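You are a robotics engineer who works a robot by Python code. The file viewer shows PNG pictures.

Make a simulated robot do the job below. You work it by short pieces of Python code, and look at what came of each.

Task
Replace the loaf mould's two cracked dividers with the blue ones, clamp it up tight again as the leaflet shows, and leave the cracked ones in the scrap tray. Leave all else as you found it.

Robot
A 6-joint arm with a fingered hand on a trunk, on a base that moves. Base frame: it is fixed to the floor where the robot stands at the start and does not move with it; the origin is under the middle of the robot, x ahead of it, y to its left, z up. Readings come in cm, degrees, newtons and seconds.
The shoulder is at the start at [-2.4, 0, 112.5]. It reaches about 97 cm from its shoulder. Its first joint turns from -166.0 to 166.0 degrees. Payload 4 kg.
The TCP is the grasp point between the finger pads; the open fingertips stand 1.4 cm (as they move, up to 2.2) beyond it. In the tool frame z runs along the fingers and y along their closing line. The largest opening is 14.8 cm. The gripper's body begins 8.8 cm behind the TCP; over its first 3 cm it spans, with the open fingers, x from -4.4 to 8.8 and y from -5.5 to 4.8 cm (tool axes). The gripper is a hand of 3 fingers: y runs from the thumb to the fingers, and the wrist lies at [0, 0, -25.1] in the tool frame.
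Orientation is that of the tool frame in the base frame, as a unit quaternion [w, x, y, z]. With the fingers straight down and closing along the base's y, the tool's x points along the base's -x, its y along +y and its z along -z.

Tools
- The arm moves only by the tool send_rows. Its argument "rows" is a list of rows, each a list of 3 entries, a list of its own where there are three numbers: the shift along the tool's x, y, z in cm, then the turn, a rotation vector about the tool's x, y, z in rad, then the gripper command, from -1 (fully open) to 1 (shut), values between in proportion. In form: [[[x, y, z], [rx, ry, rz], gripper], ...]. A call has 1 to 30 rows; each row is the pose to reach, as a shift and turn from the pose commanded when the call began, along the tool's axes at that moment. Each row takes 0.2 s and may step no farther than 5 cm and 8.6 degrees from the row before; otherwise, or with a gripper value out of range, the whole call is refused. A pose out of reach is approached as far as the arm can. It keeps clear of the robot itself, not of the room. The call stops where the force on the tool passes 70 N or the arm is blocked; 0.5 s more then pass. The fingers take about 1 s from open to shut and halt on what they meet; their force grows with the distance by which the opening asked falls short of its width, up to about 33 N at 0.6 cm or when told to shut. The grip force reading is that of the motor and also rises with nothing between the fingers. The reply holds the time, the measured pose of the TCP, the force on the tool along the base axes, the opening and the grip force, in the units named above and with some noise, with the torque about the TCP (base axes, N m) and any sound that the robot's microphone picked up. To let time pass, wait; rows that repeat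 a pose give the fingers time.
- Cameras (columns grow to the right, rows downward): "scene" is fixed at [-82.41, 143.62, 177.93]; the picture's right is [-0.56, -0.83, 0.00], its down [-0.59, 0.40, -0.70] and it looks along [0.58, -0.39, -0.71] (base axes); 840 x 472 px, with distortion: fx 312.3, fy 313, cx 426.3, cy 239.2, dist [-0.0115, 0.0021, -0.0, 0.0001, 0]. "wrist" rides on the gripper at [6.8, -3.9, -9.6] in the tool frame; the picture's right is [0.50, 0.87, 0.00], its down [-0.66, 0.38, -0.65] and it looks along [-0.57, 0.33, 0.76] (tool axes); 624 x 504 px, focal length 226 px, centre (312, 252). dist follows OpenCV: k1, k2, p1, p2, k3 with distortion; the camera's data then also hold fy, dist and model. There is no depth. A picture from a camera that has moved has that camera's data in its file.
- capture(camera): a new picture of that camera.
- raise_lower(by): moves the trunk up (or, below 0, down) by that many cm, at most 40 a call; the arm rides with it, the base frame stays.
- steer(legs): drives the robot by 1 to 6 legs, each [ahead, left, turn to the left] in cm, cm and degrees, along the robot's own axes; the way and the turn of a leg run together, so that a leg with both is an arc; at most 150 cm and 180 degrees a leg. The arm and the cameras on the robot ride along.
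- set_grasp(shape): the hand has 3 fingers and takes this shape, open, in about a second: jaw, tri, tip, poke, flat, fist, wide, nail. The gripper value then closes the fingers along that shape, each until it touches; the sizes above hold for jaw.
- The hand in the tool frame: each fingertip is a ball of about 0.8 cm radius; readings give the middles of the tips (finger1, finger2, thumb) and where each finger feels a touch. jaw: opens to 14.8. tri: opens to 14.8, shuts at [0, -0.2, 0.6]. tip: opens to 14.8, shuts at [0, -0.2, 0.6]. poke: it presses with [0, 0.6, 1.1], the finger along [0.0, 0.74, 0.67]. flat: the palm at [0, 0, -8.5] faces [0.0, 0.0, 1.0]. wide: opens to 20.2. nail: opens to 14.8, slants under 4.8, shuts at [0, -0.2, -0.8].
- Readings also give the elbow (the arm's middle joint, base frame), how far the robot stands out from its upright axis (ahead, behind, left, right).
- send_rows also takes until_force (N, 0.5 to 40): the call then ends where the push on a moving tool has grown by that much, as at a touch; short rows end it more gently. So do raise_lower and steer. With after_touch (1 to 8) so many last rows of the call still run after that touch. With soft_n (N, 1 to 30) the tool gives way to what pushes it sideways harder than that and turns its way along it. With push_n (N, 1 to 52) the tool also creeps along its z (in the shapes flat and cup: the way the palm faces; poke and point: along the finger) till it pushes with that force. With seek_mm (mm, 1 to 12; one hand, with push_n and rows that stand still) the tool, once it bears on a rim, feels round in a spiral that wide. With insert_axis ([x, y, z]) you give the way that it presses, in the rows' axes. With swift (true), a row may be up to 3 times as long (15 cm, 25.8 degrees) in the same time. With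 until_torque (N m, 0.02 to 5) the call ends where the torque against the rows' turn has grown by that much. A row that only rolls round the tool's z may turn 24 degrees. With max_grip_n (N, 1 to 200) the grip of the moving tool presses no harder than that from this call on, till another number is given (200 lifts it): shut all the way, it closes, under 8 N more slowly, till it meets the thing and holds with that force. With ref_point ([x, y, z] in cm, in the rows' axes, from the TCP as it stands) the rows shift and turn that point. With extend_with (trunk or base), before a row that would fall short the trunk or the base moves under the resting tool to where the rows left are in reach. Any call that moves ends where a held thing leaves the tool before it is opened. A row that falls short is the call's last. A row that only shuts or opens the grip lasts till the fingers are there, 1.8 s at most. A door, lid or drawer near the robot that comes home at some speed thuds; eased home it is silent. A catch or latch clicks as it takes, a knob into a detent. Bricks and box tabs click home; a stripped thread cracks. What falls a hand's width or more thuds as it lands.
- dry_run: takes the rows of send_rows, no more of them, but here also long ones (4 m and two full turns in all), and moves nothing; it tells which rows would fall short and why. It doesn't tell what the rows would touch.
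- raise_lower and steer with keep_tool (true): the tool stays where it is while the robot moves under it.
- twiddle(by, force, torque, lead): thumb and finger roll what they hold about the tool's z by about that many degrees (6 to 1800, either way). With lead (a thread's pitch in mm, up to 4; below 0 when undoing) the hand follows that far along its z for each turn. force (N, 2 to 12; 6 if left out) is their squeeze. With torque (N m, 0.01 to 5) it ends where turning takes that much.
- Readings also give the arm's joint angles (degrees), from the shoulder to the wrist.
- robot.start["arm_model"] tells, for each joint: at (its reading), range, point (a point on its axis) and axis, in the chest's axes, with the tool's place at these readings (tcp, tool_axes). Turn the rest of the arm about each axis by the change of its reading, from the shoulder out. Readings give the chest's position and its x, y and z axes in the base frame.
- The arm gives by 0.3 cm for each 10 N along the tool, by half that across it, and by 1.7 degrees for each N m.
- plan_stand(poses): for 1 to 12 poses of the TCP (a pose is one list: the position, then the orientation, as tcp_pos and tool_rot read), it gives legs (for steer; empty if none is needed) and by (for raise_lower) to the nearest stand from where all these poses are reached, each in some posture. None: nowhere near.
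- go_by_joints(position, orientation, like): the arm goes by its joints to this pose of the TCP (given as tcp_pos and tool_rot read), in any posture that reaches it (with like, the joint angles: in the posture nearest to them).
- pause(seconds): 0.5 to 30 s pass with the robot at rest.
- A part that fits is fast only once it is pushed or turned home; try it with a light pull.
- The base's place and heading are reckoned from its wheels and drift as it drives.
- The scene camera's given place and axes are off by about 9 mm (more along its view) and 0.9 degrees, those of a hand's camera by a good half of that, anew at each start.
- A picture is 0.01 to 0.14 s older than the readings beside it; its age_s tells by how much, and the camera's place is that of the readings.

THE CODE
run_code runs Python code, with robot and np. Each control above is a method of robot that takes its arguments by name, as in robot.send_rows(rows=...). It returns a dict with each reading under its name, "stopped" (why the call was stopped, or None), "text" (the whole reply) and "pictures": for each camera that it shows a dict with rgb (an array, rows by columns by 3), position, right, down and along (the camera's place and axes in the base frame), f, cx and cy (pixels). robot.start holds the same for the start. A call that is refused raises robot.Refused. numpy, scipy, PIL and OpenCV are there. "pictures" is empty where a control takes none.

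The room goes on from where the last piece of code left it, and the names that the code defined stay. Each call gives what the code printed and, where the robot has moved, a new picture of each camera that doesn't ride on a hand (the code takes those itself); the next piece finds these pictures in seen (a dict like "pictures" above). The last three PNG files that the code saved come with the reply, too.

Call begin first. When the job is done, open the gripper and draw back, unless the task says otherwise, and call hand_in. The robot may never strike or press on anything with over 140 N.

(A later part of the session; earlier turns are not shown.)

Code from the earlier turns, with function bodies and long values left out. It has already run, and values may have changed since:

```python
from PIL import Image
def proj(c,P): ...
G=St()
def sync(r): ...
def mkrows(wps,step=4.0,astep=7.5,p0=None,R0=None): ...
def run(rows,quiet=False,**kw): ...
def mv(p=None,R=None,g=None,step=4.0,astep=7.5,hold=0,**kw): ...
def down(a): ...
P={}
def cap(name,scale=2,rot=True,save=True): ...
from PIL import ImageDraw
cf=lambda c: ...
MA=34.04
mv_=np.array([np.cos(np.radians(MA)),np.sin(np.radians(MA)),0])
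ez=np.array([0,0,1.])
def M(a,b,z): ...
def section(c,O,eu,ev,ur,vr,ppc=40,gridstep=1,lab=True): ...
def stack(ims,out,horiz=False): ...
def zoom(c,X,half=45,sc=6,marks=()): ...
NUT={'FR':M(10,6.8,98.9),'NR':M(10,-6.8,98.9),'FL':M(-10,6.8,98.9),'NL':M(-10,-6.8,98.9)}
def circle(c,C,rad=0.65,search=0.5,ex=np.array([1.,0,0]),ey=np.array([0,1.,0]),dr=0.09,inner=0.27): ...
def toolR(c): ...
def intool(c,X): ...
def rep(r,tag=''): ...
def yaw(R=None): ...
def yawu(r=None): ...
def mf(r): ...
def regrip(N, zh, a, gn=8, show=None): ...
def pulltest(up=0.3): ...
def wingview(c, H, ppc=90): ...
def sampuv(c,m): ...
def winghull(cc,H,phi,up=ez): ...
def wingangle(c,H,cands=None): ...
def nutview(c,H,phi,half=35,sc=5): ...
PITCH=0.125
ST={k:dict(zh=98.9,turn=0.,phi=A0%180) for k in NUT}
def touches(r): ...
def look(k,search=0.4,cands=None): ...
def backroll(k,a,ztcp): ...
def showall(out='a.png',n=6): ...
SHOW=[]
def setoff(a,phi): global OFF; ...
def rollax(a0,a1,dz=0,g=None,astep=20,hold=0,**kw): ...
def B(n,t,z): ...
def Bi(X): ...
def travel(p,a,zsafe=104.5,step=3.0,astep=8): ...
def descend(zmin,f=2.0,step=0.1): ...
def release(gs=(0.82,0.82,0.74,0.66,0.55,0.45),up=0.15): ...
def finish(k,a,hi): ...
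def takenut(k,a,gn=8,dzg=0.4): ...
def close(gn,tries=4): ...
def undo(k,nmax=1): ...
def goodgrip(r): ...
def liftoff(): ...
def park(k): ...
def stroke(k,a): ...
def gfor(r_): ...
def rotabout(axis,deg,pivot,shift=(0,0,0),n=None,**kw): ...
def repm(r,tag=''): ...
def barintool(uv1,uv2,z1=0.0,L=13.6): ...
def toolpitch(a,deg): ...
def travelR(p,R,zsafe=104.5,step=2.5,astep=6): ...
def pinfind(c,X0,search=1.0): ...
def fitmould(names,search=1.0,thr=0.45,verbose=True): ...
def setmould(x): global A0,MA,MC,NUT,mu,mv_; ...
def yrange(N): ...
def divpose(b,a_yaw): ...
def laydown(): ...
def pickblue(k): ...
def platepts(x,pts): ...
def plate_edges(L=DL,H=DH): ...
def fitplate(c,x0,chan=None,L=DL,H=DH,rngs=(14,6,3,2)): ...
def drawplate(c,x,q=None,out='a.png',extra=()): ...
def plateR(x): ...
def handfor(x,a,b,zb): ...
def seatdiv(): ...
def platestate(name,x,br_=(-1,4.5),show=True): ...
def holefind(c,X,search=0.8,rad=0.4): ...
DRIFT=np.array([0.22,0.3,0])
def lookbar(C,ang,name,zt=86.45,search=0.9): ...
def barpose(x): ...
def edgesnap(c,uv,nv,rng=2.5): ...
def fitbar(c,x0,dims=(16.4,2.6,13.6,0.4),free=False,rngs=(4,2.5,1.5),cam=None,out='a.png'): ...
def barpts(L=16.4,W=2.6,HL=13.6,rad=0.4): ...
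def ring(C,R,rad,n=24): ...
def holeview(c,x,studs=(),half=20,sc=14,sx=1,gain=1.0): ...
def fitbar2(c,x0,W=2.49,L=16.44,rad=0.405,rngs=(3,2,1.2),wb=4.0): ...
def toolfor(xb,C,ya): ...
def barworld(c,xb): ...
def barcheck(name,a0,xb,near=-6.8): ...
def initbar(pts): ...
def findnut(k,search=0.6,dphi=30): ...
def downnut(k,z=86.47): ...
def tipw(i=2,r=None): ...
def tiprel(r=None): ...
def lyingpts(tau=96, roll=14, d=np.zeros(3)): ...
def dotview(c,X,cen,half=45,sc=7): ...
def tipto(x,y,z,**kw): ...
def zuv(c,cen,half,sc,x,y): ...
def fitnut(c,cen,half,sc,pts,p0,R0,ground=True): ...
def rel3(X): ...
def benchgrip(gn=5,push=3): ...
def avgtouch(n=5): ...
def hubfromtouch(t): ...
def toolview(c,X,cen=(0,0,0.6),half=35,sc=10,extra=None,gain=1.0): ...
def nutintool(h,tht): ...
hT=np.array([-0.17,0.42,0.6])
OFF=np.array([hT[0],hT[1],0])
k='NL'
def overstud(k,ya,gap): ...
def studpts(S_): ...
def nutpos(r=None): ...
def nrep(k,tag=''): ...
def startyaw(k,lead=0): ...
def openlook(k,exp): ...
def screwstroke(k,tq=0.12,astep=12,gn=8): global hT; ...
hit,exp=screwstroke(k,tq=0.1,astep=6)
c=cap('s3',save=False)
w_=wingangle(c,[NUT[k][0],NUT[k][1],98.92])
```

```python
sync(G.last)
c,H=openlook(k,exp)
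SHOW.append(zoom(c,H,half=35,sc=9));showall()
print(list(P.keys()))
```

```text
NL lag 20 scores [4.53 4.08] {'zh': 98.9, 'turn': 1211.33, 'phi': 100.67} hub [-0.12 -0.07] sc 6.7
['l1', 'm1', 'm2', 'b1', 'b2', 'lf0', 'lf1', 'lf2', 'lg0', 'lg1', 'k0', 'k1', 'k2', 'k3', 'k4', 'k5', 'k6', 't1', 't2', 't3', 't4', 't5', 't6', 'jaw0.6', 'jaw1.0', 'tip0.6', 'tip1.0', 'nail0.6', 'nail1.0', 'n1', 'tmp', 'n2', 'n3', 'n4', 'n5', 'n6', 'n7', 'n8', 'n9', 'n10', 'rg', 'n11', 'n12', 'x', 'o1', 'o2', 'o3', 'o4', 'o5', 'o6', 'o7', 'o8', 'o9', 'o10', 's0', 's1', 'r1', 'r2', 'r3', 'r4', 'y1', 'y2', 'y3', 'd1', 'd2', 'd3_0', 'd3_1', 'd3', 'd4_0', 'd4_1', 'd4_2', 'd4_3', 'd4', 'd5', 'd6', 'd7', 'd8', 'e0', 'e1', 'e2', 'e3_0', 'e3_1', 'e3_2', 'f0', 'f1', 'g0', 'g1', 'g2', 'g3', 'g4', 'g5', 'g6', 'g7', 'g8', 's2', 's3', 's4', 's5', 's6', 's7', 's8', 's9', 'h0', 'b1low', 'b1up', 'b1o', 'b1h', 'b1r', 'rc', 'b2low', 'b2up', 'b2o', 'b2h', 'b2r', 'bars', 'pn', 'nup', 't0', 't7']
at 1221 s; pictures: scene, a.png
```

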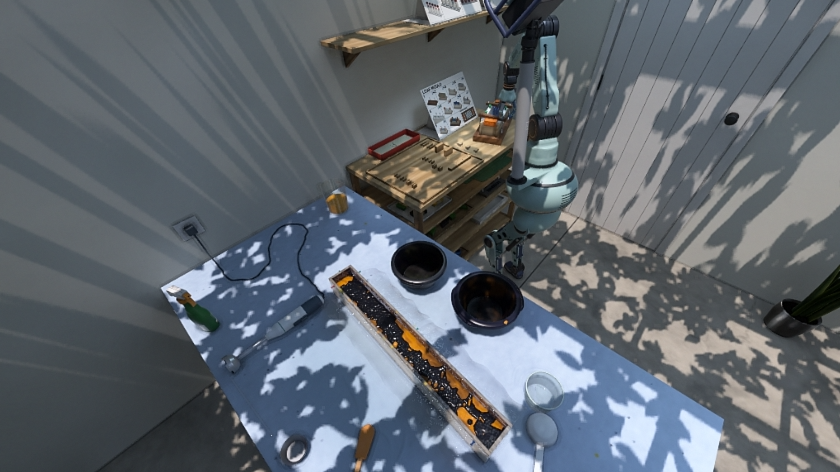

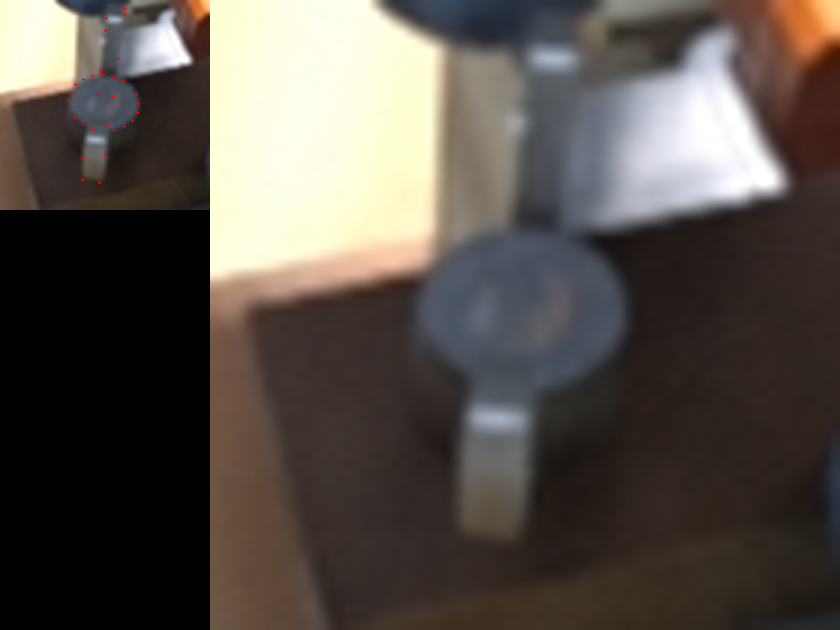

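```python
ims=[]
for n in ['n1','n2','n3','k0','k1','k2','k3','k4','k5','k6']:
    c=P[n];best=None
    for kk in NUT:
        X=NUT[kk]-DRIFT;u,v=proj(cf(c),X);d=np.linalg.norm(X-c['position'])
        if 30<u<594 and 30<v<474 and (X-c['position'])@c['along']>0 and(best is None or d<best[0]): best=(d,kk,X)
    if best:
        print(n,best[1],round(best[0],1),c['tp']);im=zoom(c,best[2],half=32,sc=5);ImageDraw.Draw(im).text((3,3),n+best[1],fill='yellow');ims.append(im)
stack([stack(ims[i:i+5],None,True) for i in range(0,len(ims),5)],'a.png')
```

```text
n1 NL 15.5 [ 41.07   7.09 102.5 ]
n2 NL 14.6 [ 41.19   6.96 101.75]
n3 NL 12.8 [41.2   7.02 99.53]
Traceback (most recent call last):
  File "code147", line 9, in <module>
    print(n,best[1],round(best[0],1),c['tp']);im=zoom(c,best[2],half=32,sc=5);ImageDraw.Draw(im).text((3,3),n+best[1],fill='yellow');ims.append(im)
                                     ~^^^^^^
KeyError: 'tp'
at 1221 s; pictures: none, as the robot has not moved
```

```python
ims=[]
for n in ['n1','n2','n3','k0','k1','k2','k3','k4','k5','k6']:
    c=P[n];best=None
    for kk in NUT:
        X=NUT[kk]-DRIFT;u,v=proj(cf(c),X);d=np.linalg.norm(X-c['position'])
        if 30<u<594 and 30<v<474 and (X-c['position'])@c['along']>0 and(best is None or d<best[0]): best=(d,kk,X)
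    if best:
        print(n,best[1],round(best[0],1));im=zoom(c,best[2],half=28,sc=6);ImageDraw.Draw(im).text((3,3),n+best[1],fill='yellow');ims.append(im)
stack([stack(ims[i:i+4],None,True) for i in range(0,len(ims),4)],'a.png')
```

```text
n1 NL 15.5
n2 NL 14.6
n3 NL 12.8
k0 NL 23.6
k1 NR 21.2
k2 FL 24.2
k3 FR 28.3
k4 NL 24.9
k5 FR 23.0
k6 NR 23.6
at 1221 s; pictures: a.png
```

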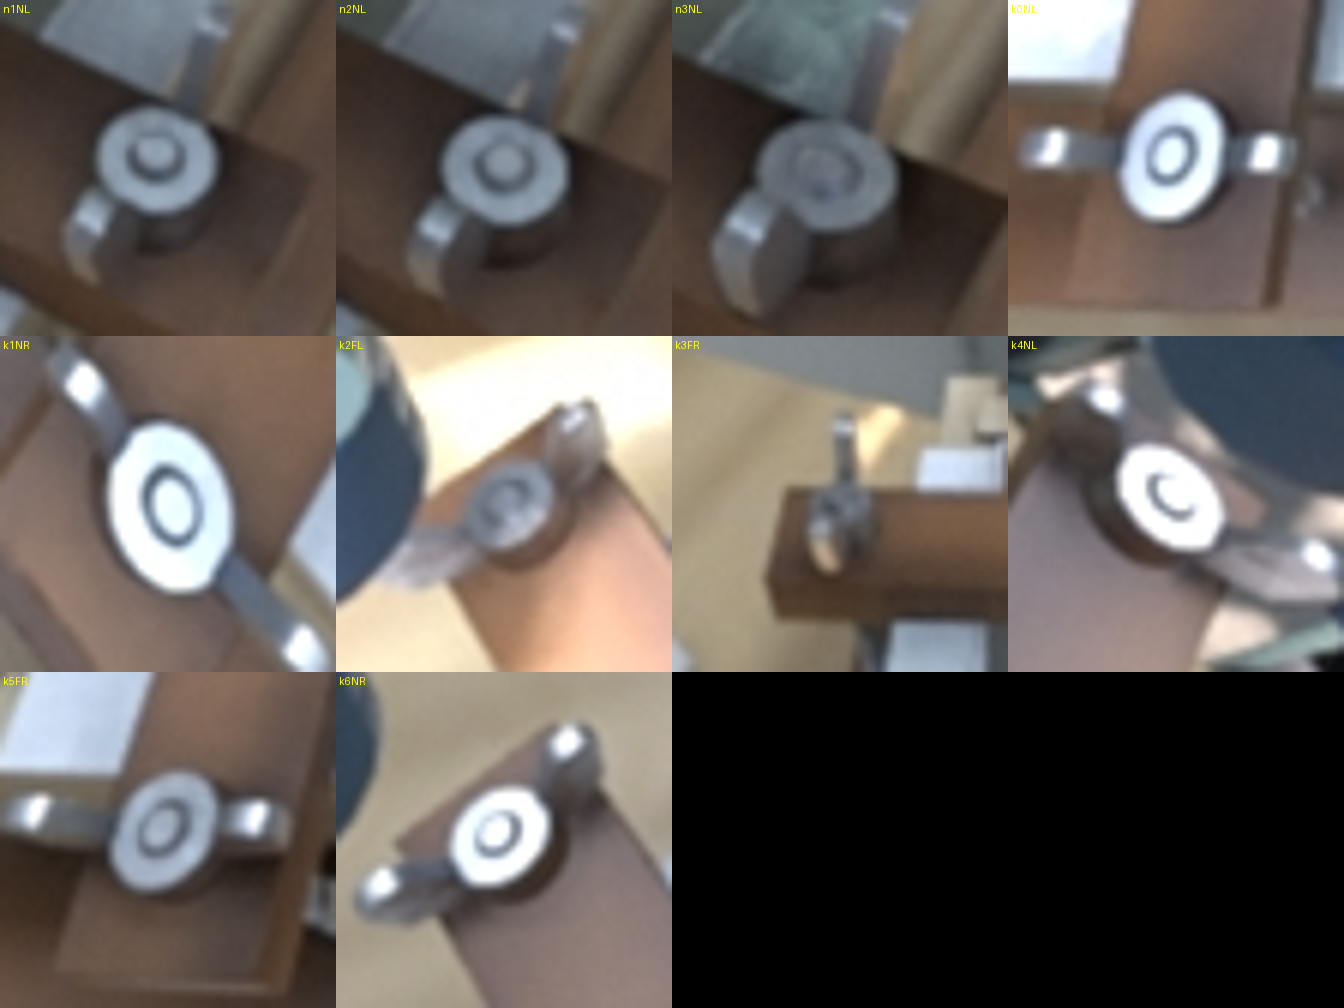

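```python
def avgT(n=4):
    T_=[];F_=[]
    for i in range(n):
        r=robot.pause(seconds=0.5);G.last=r;T_.append(r['torque']);F_.append(mf(r))
    T_=np.mean(T_,0);F_=np.mean(F_,0);A=G.R@OFF/100
    return T_[2]-(A[0]*F_[1]-A[1]*F_[0]),F_
def steps(k,n=5,da=6,tmax=0.15,nav=4):
    for i in range(n+1):
        if i: r=rollax(yawu(),yawu()-da,astep=2,hold=1)
        Tz,F_=avgT(nav);c=cap('s3',save=False);r=G.last
        Hh=np.array([NUT[k][0],NUT[k][1],98.9]);w_=wingangle(c,Hh,ST[k]['phi']+np.arange(-70,11,1.))
        SHOW.append(nutview(c,Hh,w_[0],sc=4))
        print('yaw %.1f Tz %.3f'%(yawu(),Tz),'F',F_,'phi %.0f'%w_[0],'ff',r['finger_force'],r['fingertips'],[l for l in r['text'].split('\n') if 'sound' in l or 'hear' in l] or '')
        if Tz>tmax: break
r=takenut(k,ST[k]['phi']-180,8)
steps(k,5);showall(n=3)
```

```text
hub [ 0.02 -0.07] sc 7.5 tool [-0.01 -0.09  0.71] phi 101 it 0
  grip pos [41.41, 7.08, 99.69] yaw -79.4 F [-0.12, -1.23, 0.69] T [-0.06, 0.04, 0.0] w 1.27 ff 8.1 touch [[1.41, 0.12, 0.23], [-0.48, 0.21, 0.78], [0.11, -0.71, 0.68]]  
yaw -79.4 Tz 0.035 F [-0.57 -5.31  0.91] phi 100 ff 8.2 [[1.26, 0.79, 0.18], [-0.86, 0.72, 0.7], [0.0, -1.12, 0.43]] 
yaw -85.2 Tz 0.049 F [ 0.79 -3.09  0.44] phi 97 ff 5.2 [[1.76, 1.04, 0.31], [-0.86, 0.72, 0.7], [0.04, -1.1, 0.6]] 
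yaw -91.1 Tz 0.055 F [-1.32 -2.91  1.42] phi 96 ff 5.0 [[1.76, 1.04, 0.31], [-0.61, 0.78, 0.56], [0.04, -1.1, 0.6]] 
yaw -96.9 Tz 0.060 F [-1.54 -2.21  0.26] phi 86 ff 5.2 [[1.76, 1.04, 0.31], [-0.61, 0.78, 0.56], [0.04, -1.1, 0.6]] 
yaw -102.5 Tz 0.055 F [-0.85 -2.43  0.33] phi 81 ff 5.1 [[1.76, 1.04, 0.31], [-0.61, 0.78, 0.56], [0.04, -1.1, 0.6]] 
yaw -108.4 Tz 0.040 F [-1.34 -2.67  1.25] phi 77 ff 5.1 [[1.76, 1.04, 0.31], [-0.72, 0.74, 0.71], [0.04, -1.1, 0.6]]
at 1247 s; pictures: scene, a.png
```

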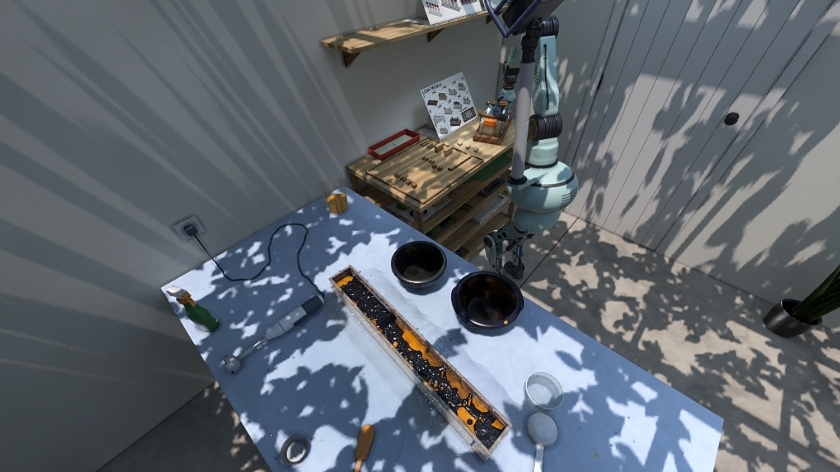

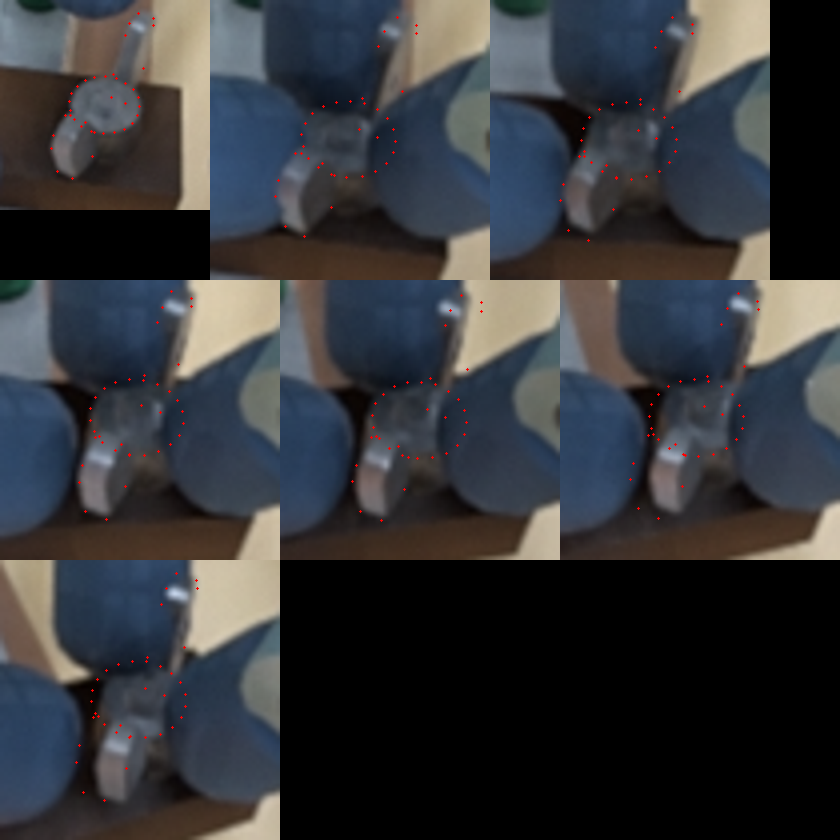

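```python
sync(G.last)
c,H=openlook(k,77);SHOW.clear()
GW=0.69
def wrenchon(k,a,z=99.75):
    global OFF,hT
    N=NUT[k];OFF=np.array([0,0.96,0]);hT=np.array([0,0.96,0.85])
    sync(G.last);a0=yawu();zt=101.5
    rows=mkrows([([G.p[0],G.p[1],zt],G.R,G.g)],1.0);n=max(1,int(np.ceil(abs(a-a0)/20)));p1=rows[-1][0];p2=np.array([N[0],N[1],zt])-down(a)@OFF
    rows+=[(p1+(p2-p1)*i/n,down(a0+(a-a0)*i/n),GW) for i in range(1,n+1)]+[(p2,down(a),GW)]*3
    r=run(rows,quiet=True,max_grip_n=200)
    r=mv([p2[0],p2[1],z],step=0.4,hold=1,quiet=True,until_force=5)
    for it in range(3):
        c,H,s_,w_=look(k,cands=ST[k]['phi']+np.arange(-20,21,2.));t=intool(c,H);e=t[:2]-OFF[:2];ez_=z-G.p[2]
        if (np.linalg.norm(e)<0.15 and abs(ez_)<0.13) or s_<5.5 or it==2: break
        SHOW.pop();mv(G.p+0.7*(G.R@[e[0],e[1],0]+[0,0,ez_]),hold=1,quiet=True)
    print('  hub',(H-NUT[k])[:2],'sc %.1f'%s_,'tool',t,'phi %.0f'%w_[0],G.last['fingertips'],G.last.get('touch'))
wrenchon(k,ST[k]['phi']+75-180)
showall()
```

```text
NL lag 4 scores [6.48 2.29] {'zh': 98.9, 'turn': 1231.0, 'phi': 81.0} hub [-0.1  -0.06] sc 8.7
  hub [ 0.02 -0.04] sc 4.4 tool [-0.14  0.91  0.81] phi 81 [[1.61, 0.93, 0.63], [-1.65, 0.95, 0.64], [0.06, -1.92, 0.57]] None
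at 1253 s; pictures: scene, a.png
```

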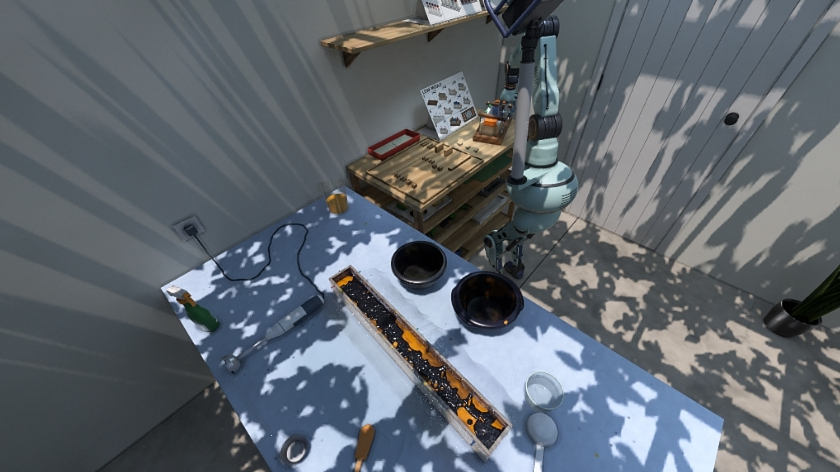

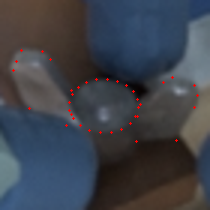

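```python
def wsteps(k,n=5,da=8,tmax=0.15,nav=4,first=False):
    for i in range(0 if first else 1,n+1):
        if i: r=rollax(yawu(),yawu()-da,astep=2,hold=1)
        Tz,F_=avgT(nav);c=cap('s3',save=False);r=G.last
        Hh=np.array([NUT[k][0],NUT[k][1],98.9]);w_=wingangle(c,Hh,yawu()+180+np.arange(-50,-10,1.))
        SHOW.append(nutview(c,Hh,w_[0],sc=4))
        print('yaw %.1f Tz %.3f'%(yawu(),Tz),'F',F_,'phi %.0f'%w_[0],'ff',r['finger_force'],r['fingertips'][:2],r.get('touch'),[l for l in r['text'].split('\n') if 'sound' in l or 'hear' in l] or '')
        if Tz>tmax: break
r=rollax(yawu(),-62,astep=4,hold=1)
wsteps(k,6,first=True);showall(n=4)
```

```text
yaw -61.6 Tz -0.002 F [-0.01 -0.04 -0.  ] phi 80 ff 0.1 [[1.61, 0.93, 0.63], [-1.65, 0.95, 0.64]] None 
yaw -69.4 Tz 0.035 F [ 0.76 -0.3   0.29] phi 87 ff 0.0 [[1.72, 0.88, 0.61], [-1.76, 1.02, 0.46]] [None, [-1.38, 0.39, 0.47], None] 
yaw -76.9 Tz 0.066 F [ 3.5  -0.35  0.47] phi 72 ff 0.0 [[1.74, 1.03, 0.58], [-1.67, 0.89, 0.62]] [None, [-1.38, 0.51, 0.55], None] 
yaw -84.7 Tz 0.055 F [ 3.23 -0.73  0.4 ] phi 65 ff 0.1 [[1.74, 1.03, 0.58], [-1.77, 0.99, 0.55]] [None, [-1.35, 0.38, 0.6], None] 
yaw -92.6 Tz 0.039 F [ 2.33 -0.24  0.62] phi 52 ff 0.1 [[1.67, 1.02, 0.62], [-1.68, 0.99, 0.56]] [None, [-1.43, 0.4, 0.58], None] 
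yaw -100.4 Tz 0.043 F [ 2.71 -0.83  0.5 ] phi 49 ff 0.2 [[1.74, 0.96, 0.55], [-1.69, 0.87, 0.6]] [None, [-1.46, 0.37, 0.55], None] 
yaw -108.1 Tz 0.034 F [ 2.15 -1.47  0.01] phi 46 ff 0.0 [[1.74, 0.96, 0.55], [-1.74, 1.01, 0.69]] [None, [-1.42, 0.41, 0.63], None]
at 1282 s; pictures: scene, a.png
```

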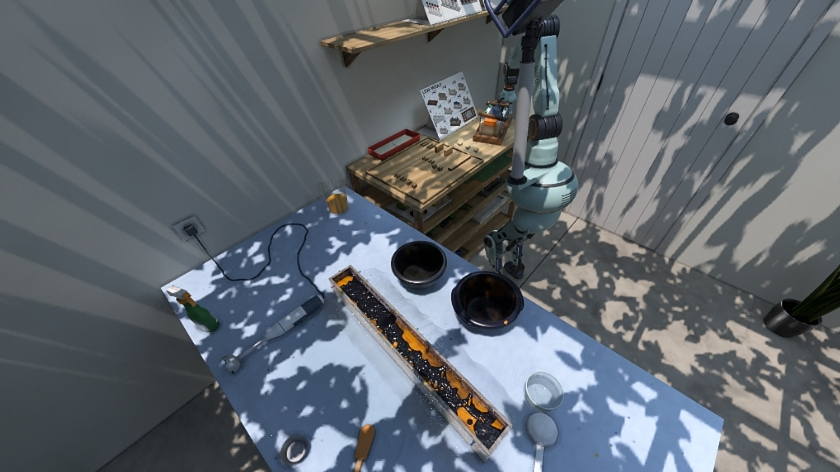

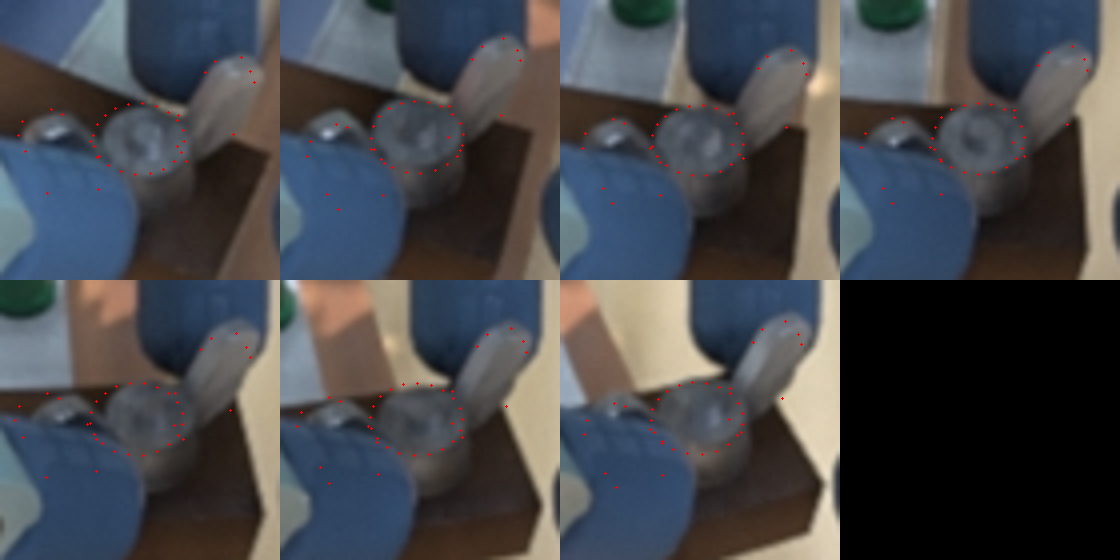

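```python
def wrun(k,da=12,nmax=30,tmax=0.10,fmax=6.0):
    lo,hi=yrange(NUT[k])
    for i in range(nmax):
        if yawu()-da<lo-3: return 'range'
        r=rollax(yawu(),yawu()-da,astep=4,hold=3,until_torque=0.2)
        F_=mf(r);A=G.R@OFF/100;Tz=r['torque'][2]-(A[0]*F_[1]-A[1]*F_[0]);Ft=G.R.T@F_
        print('yaw %.1f Tz %.3f'%(yawu(),Tz),'Ftool',Ft,'z',r['tcp_pos'][2],r.get('touch'),(r['stopped'] or '')[:60],[l for l in r['text'].split('\n') if 'sound' in l or 'hear' in l] or '')
        if r['stopped'] or Tz>tmax or np.linalg.norm(F_)>fmax: return 'hit'
print(wrun(k))
wsteps(k,0,first=True);showall()
```

```text
yaw -119.8 Tz 0.069 Ftool [-0.94  2.41  0.41] z 99.64 [None, [-1.36, 0.42, 0.56], None]  
yaw -131.7 Tz 0.030 Ftool [-1.04  2.49  0.56] z 99.64 [None, [-1.29, 0.42, 0.64], None]  
yaw -143.4 Tz 0.024 Ftool [-0.4   1.95  0.11] z 99.7 [[1.55, 0.98, 1.13], [-1.36, 0.42, 0.52], None]  
yaw -154.9 Tz 0.029 Ftool [-0.91  1.28 -0.22] z 99.61 [[1.42, 1.69, 0.51], [-1.4, 0.32, 0.59], None]  
yaw -166.6 Tz 0.039 Ftool [0.06 0.87 0.64] z 99.7 [[1.55, 1.52, 0.51], [-1.36, 0.31, 0.63], None]  
yaw -178.2 Tz 0.061 Ftool [-0.07  1.48 -0.26] z 99.68 [[1.39, 1.67, 0.54], [-1.3, 0.45, 0.57], None]  
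yaw -189.8 Tz 0.090 Ftool [0.04 0.7  0.05] z 99.68 [[1.54, 1.61, 0.36], [-1.38, 0.3, 0.46], None]  
yaw -201.5 Tz 0.029 Ftool [ 0.1  -0.44 -0.99] z 99.67 [[1.37, 1.72, 0.42], [-1.32, 0.42, 0.58], None]  
t 1297.0 pos [41.69, 8.47, 99.69] F [-1.0, 3.0, 0.0] T [0.07, -0.01, 0.14] w 2.38 ff 0.1 stop stopped in row 5: the torque grew by the amount asked; the commanded pose is now the measured one
   | touch: [[1.73, 1.57, 0.4], [-1.2, 0.5, 0.51], [0.53, -2.06, 1.48]]
yaw -212.5 Tz 0.203 Ftool [-6.6  -1.45  0.28] z 99.69 [[1.73, 1.57, 0.4], [-1.2, 0.5, 0.51], [0.53, -2.06, 1.48]] stopped in row 5: the torque grew by the amount asked; the c 
hit
yaw -212.7 Tz 0.178 F [-1.05  3.27 -0.39] phi -61 ff 0.0 [[1.54, 0.99, 0.56], [-1.56, 0.99, 0.59]] [[1.42, 1.61, 0.49], None, [0.52, -2.15, 1.43]]
at 1300 s; pictures: scene, a.png
```

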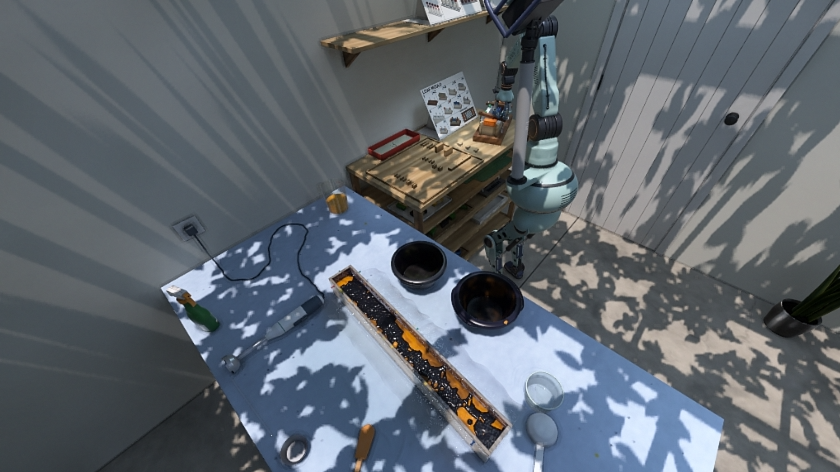

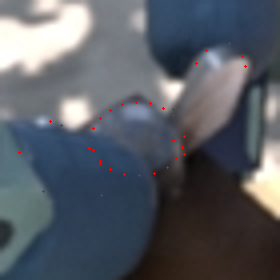

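```python
sync(G.last)
r=rollax(yawu(),yawu()+6,dz=0.22,astep=3,hold=2);nrep(k)
def wrun(k,da=12,nmax=30,tmax=0.12,fmax=6.0):
    lo,hi=yrange(NUT[k])
    for i in range(nmax):
        if yawu()-da<lo-3: return 'range'
        r=rollax(yawu(),yawu()-da,astep=4,hold=3,until_torque=0.2)
        F_=mf(r);A=G.R@OFF/100;Fi=np.array(r['contact_force']);Tz=r['torque'][2]-(A[0]*F_[1]-A[1]*F_[0]);Ft=G.R.T@F_
        print('yaw %.1f Tz %.3f'%(yawu(),Tz),'Ftool',Ft,'z',r['tcp_pos'][2],r.get('touch'),(r['stopped'] or '')[:60],[l for l in r['text'].split('\n') if 'sound' in l or 'hear' in l] or '')
        if r['stopped'] or Tz>tmax or np.linalg.norm(F_)>fmax: return 'hit'
print(wrun(k))
wsteps(k,0,first=True);showall()
```

```text
nut off [-0.16  0.08] hubtop 99.11 yaw -207 F [ 0.75  0.63 -0.79] T [0.03, -0.01, -0.01] w 2.4 ff 0.0 [[1.17, 1.68, 0.65], None, None]  
yaw -218.4 Tz 0.018 Ftool [ 0.17 -2.73 -0.11] z 100.01 [[1.54, 1.56, 0.24], None, None]  
yaw -230.4 Tz 0.069 Ftool [ 1.19 -3.27 -1.3 ] z 99.83 [[1.61, 1.62, 0.4], None, None]  
yaw -241.9 Tz 0.036 Ftool [ 0.42 -3.19 -0.01] z 99.89 [[1.33, 1.52, 0.39], None, None]  
yaw -253.9 Tz 0.019 Ftool [ 1.19 -3.21 -0.05] z 99.87 [[1.52, 1.63, 0.42], None, None]  
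yaw -266.0 Tz 0.055 Ftool [ 1.6  -2.74 -1.69] z 99.87 [[1.38, 1.41, 0.66], None, None]  
yaw -277.9 Tz 0.023 Ftool [ 0.74 -4.14  0.33] z 99.75 [[1.47, 1.54, 0.39], None, None]  
range
yaw -277.9 Tz 0.067 F [ 3.67 -0.84 -0.34] phi -139 ff 0.0 [[1.63, 0.98, 0.65], [-1.56, 0.99, 0.59]] [[1.34, 1.6, 0.47], None, None]
at 1312 s; pictures: scene, a.png
```

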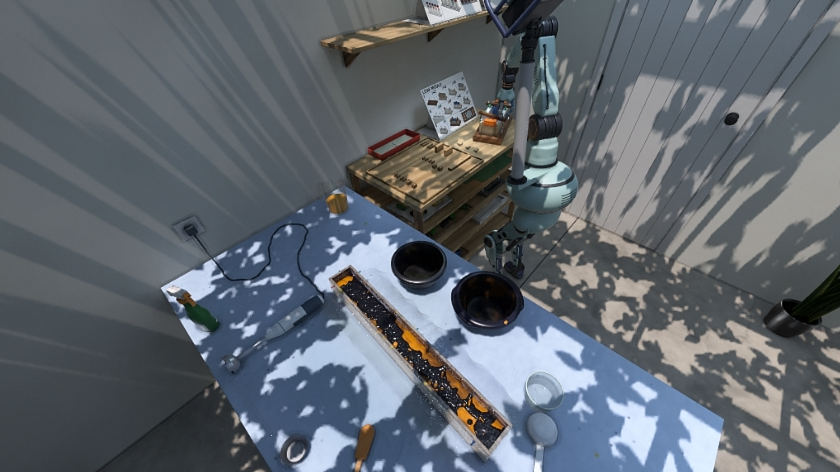

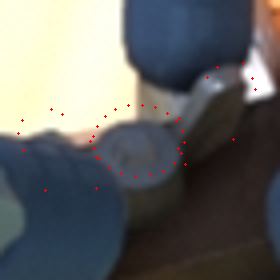

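```python
sync(G.last)
r=rollax(yawu(),yawu()+10,astep=3,hold=1)
r=mv(G.p+[0,0,2.5],step=0.5,quiet=True)
c0=P['n2'];R0=toolR(c0);y0=yaw(R0);print(y0,c0['tp'])
mv(g=0.4,quiet=True)
r=travel(c0['tp']+DRIFT,y0,zsafe=102.3);c=cap('v0',save=False);sync(G.last)
H,s_=circle(c,NUT[k],search=0.4);w_=wingangle(c,H);print(H-NUT[k],w_);ST[k]['phi']=w_[0]
H0,s0_=circle(c0,NUT[k]-DRIFT,search=0.4)
def big(c,X,half=22,sc=14,gain=1.6):
    im=zoom(c,X,half=half,sc=sc);return Image.fromarray(np.clip(np.array(im)*gain,0,255).astype(np.uint8))
stack([big(c0,H0-0.3*ez),big(c,H-0.3*ez)],'a.png',True)
```

```text
-55.85625354588549 [ 41.19   6.96 101.75]
[-0.02  0.06  0.  ] (np.float64(46.0), np.float32(4.6064577), np.float32(2.0287268))
at 1325 s; pictures: scene, a.png
```

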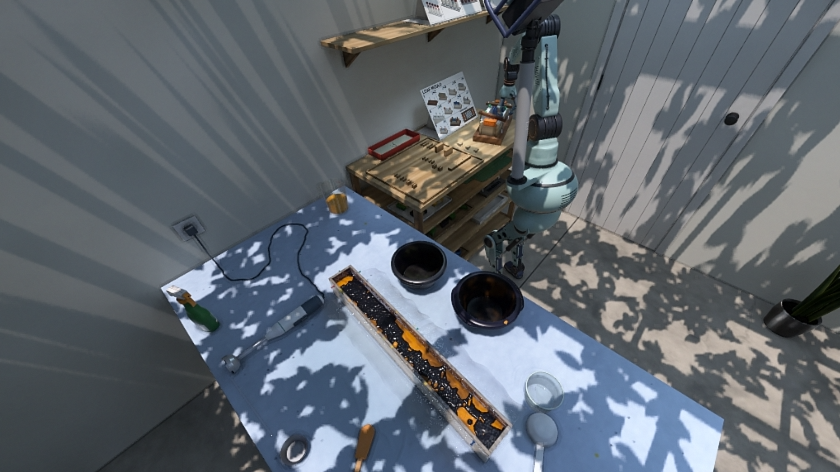

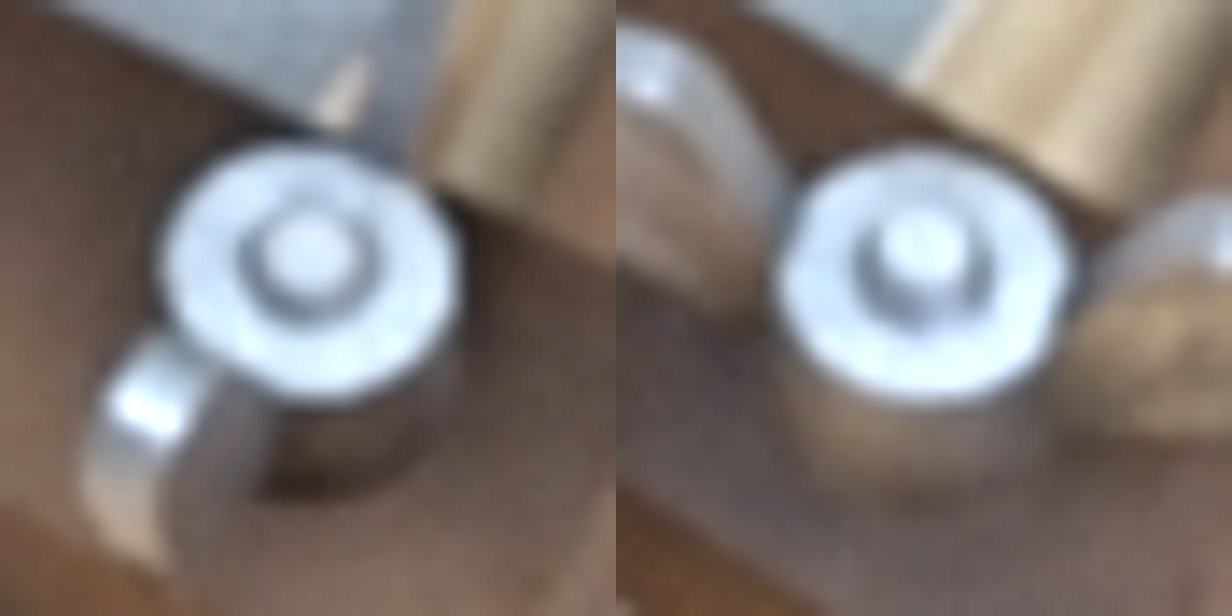

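```python
print([k_ for k_ in G.last.keys()])
r=travel(M(0,-13,104.5),MA-15);c=cap('bars2')
ims=[section(cf(P[n]),M(-8.75,0,0),mv_,ez,(-9,9),(95,100),ppc=60,gridstep=0.5,lab=True) for n in('bars','bars2')]
stack(ims,'a.png')
```

```text
['stopped', 'text', 'clock', 'tcp_pos', 'tool_rot', 'contact_force', 'mean force', 'torque', 'grip_width', 'finger_force', 'shape', 'fingertips', 'joint angles', 'elbow', 'trunk travel left (down, up)', 'robot x, y, heading', 'stands out', 'chest position', 'chest axes', 'pictures']
at 1328 s; pictures: scene, bars2.png, a.png
```

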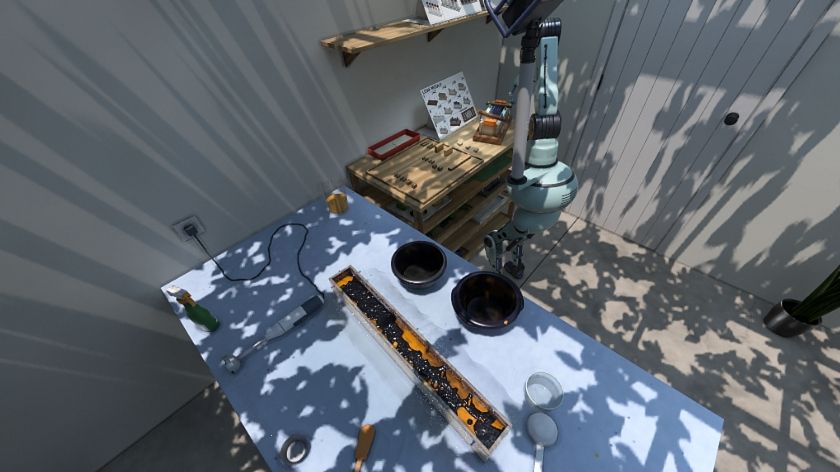

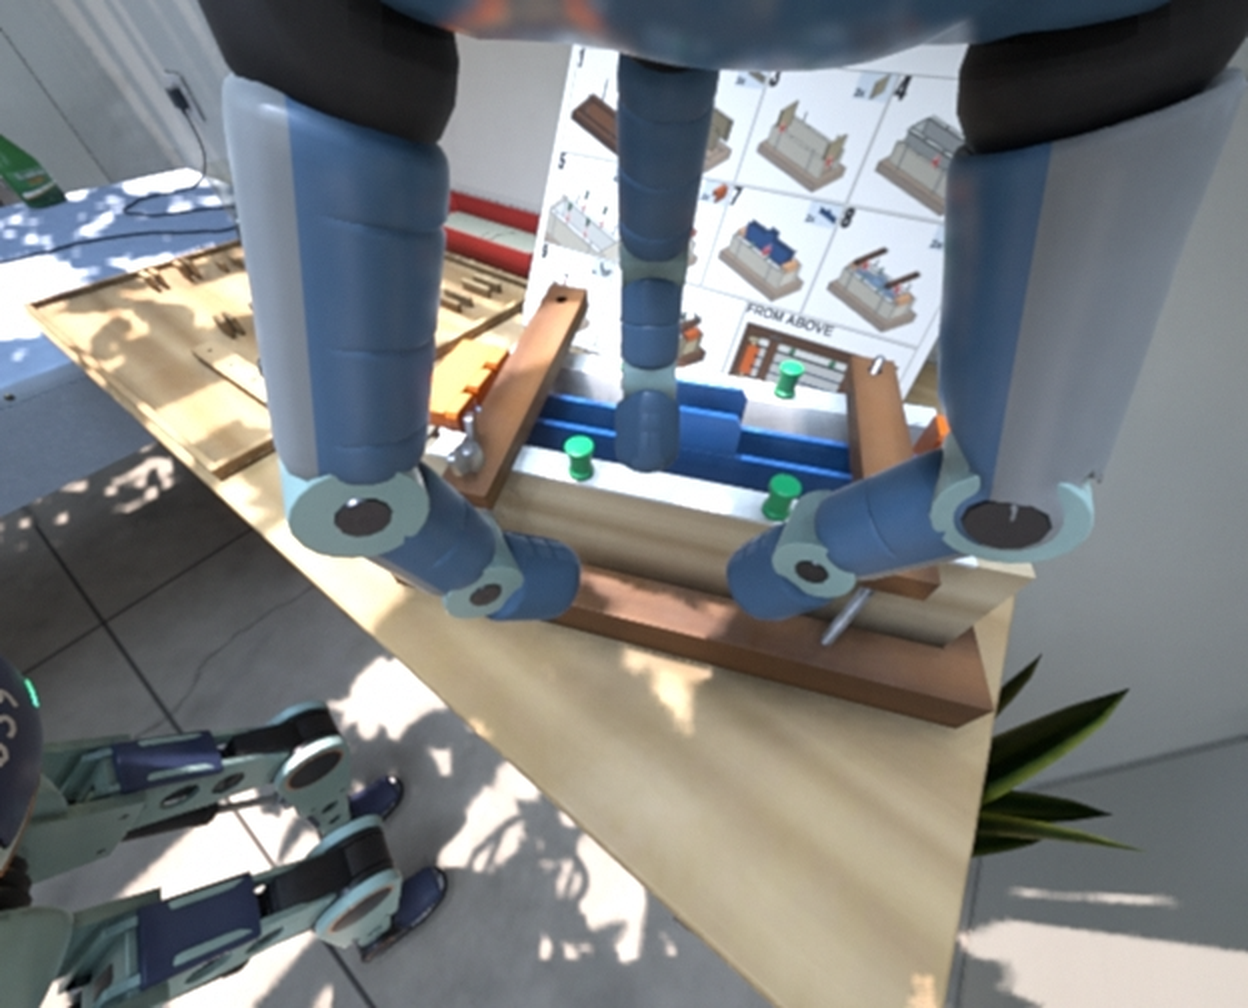

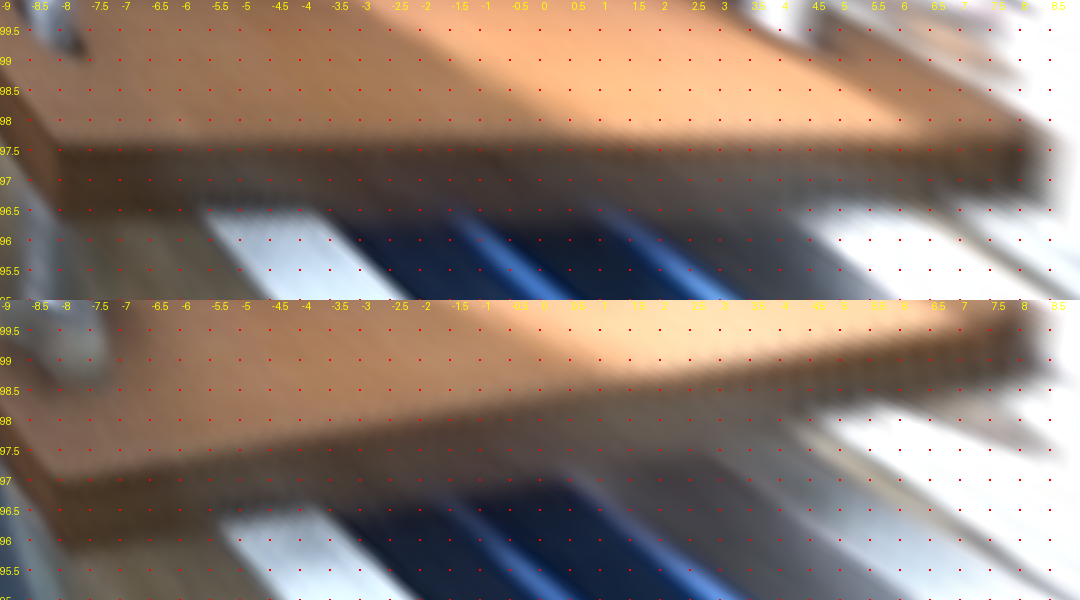

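```python
ST[k]['phi']=46.;ST[k]['zh']=98.85
r=travel(NUT[k]+[0,0,4.0],-185)
wrenchon(k,-186,z=100.02)
r=rollax(yawu(),-100,astep=4,hold=2,until_torque=0.2);nrep(k)
r=rollax(yawu(),-20,astep=4,hold=2,until_torque=0.2);nrep(k)
r=rollax(yawu(),45,astep=4,hold=2,until_torque=0.2);nrep(k)
c=cap('v1');showall()
```

```text
hub [-0.43  0.41] sc 8.4 tool [-0.24  0.84  0.99] phi 48 [[1.74, 0.88, 0.63], [-1.68, 0.94, 0.67], [-0.03, -1.93, 0.61]] None
 nut off [-0.17  0.16] hubtop 99.06 yaw -100 F [ 1.31  0.39 -0.12] T [-0.02, -0.03, -0.05] w 2.34 ff 0.2 [[1.29, 0.47, 0.57], [-1.59, 1.72, 0.43], None]  
 nut off [-0.28  0.01] hubtop 99.19 yaw -20 F [ 0.79 -3.12  0.7 ] T [0.01, -0.05, -0.07] w 2.22 ff 0.0 [None, [-1.36, 1.6, 0.53], None]  
 nut off [-0.19  0.26] hubtop 99.24 yaw 45 F [ 2.25 -1.58  0.78] T [-0.02, -0.01, -0.03] w 2.31 ff 0.0 [None, [-1.29, 1.48, 0.58], None]
at 1354 s; pictures: scene, v1.png, a.png
```

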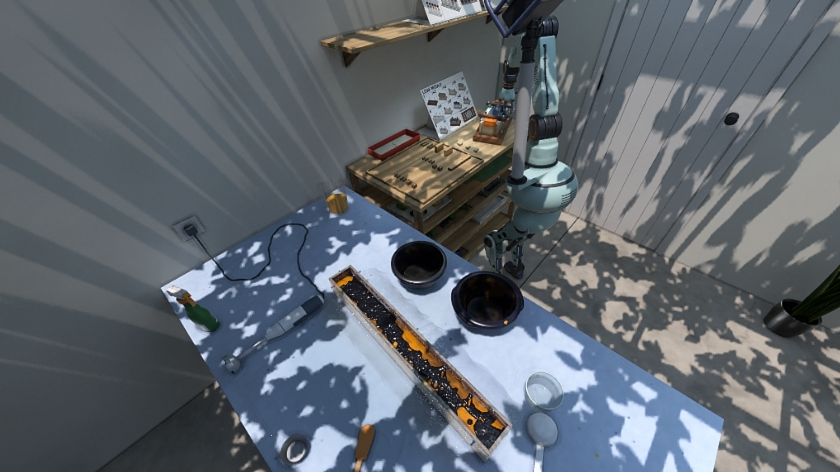

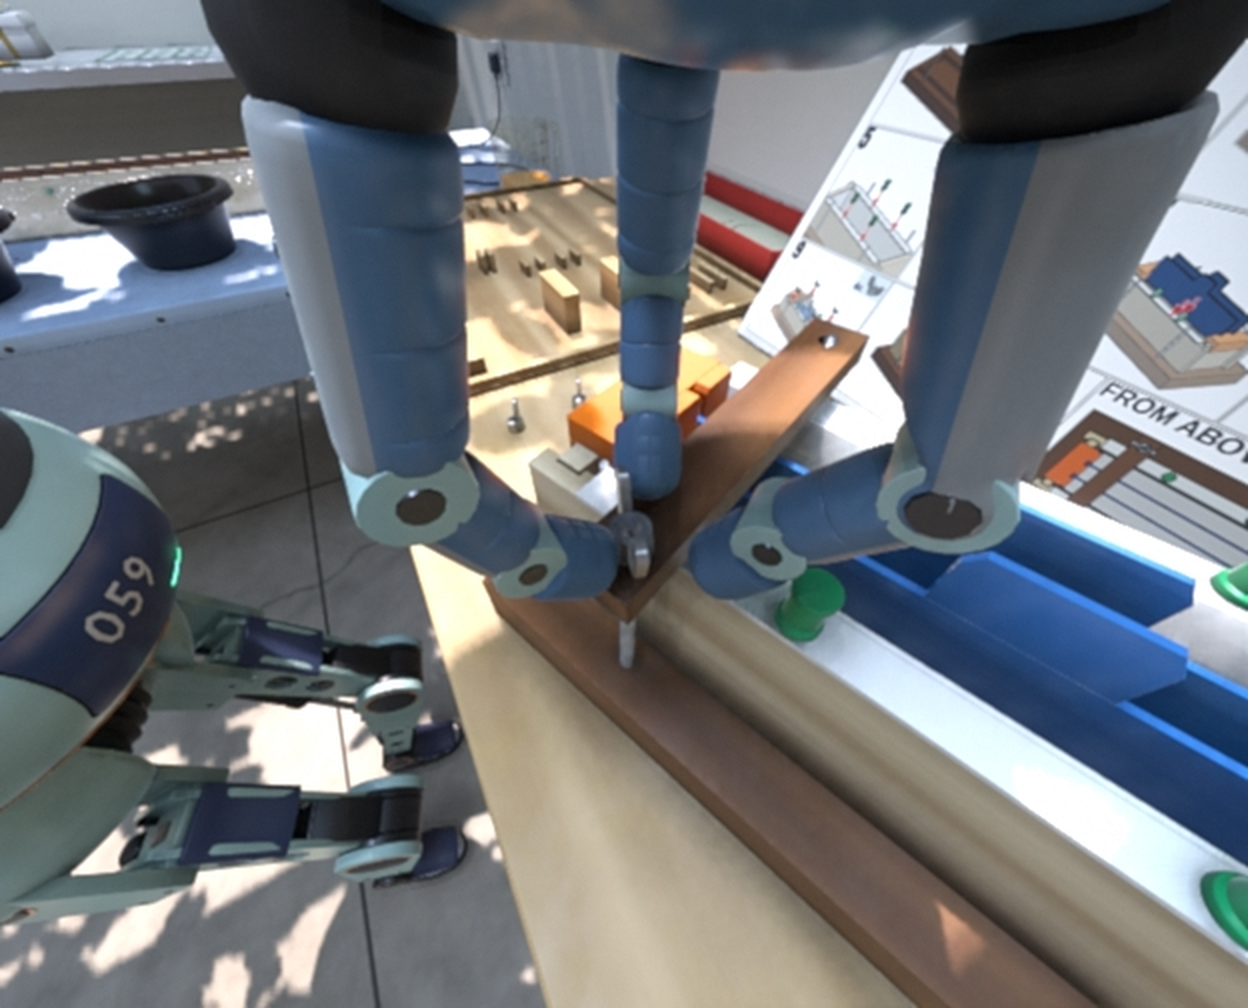

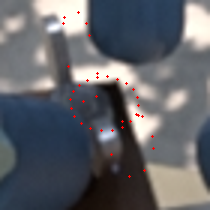

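```python
sync(G.last);ph=yawu()+35
r=rollax(yawu(),yawu()-12,astep=3,hold=1)
ST[k]['phi']=ph%180;ST[k]['zh']=98.92;print(ph)
wrenchon(k,ph-60-270+90,z=100.0)   # fingers' line 60 deg before the wings
for a1 in(-100,-60,-20,15,50):
    r=rollax(yawu(),a1,astep=4,hold=3,until_torque=0.2);nrep(k)
    c=cap('v1',save=False)
c=cap('v1');showall()
```

```text
79.66685837171883
  hub [-0.03  0.01] sc 5.8 tool [0.03 0.88 0.96] phi 88 [[1.58, 0.9, 0.63], [-1.68, 0.88, 0.59], [-0.03, -1.93, 0.61]] None
 nut off [0.02 0.  ] hubtop 99.20 yaw -100 F [-0.81 -0.79 -0.39] T [-0.02, -0.03, -0.05] w 2.32 ff 0.0 [[1.44, 0.39, 0.63], [-1.43, 1.59, 0.55], None]  
 nut off [-0.    0.04] hubtop 99.11 yaw -60 F [-1.12 -1.55  1.03] T [0.0, 0.0, -0.04] w 2.3 ff 0.1 [[1.25, 0.33, 0.6], [-1.51, 1.65, 0.43], None]  
 nut off [ 0.1  -0.03] hubtop 99.14 yaw -20 F [-0.74 -1.16  0.3 ] T [-0.01, 0.02, 0.0] w 2.2 ff 0.0 [[1.32, 0.47, 0.6], [-1.39, 1.62, 0.51], None]  
 nut off [-0.04  0.05] hubtop 99.11 yaw 15 F [ 1.51 -1.5  -0.27] T [0.01, -0.01, -0.07] w 2.35 ff 0.1 [None, [-1.47, 1.63, 0.48], None]  
 nut off [ 0.   -0.03] hubtop 99.05 yaw 50 F [ 0.35 -0.45  1.07] T [0.02, 0.0, -0.04] w 2.25 ff 0.1 [[1.42, 0.31, 0.62], [-1.43, 1.61, 0.52], None]
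at 1379 s; pictures: scene, v1.png, a.png
```

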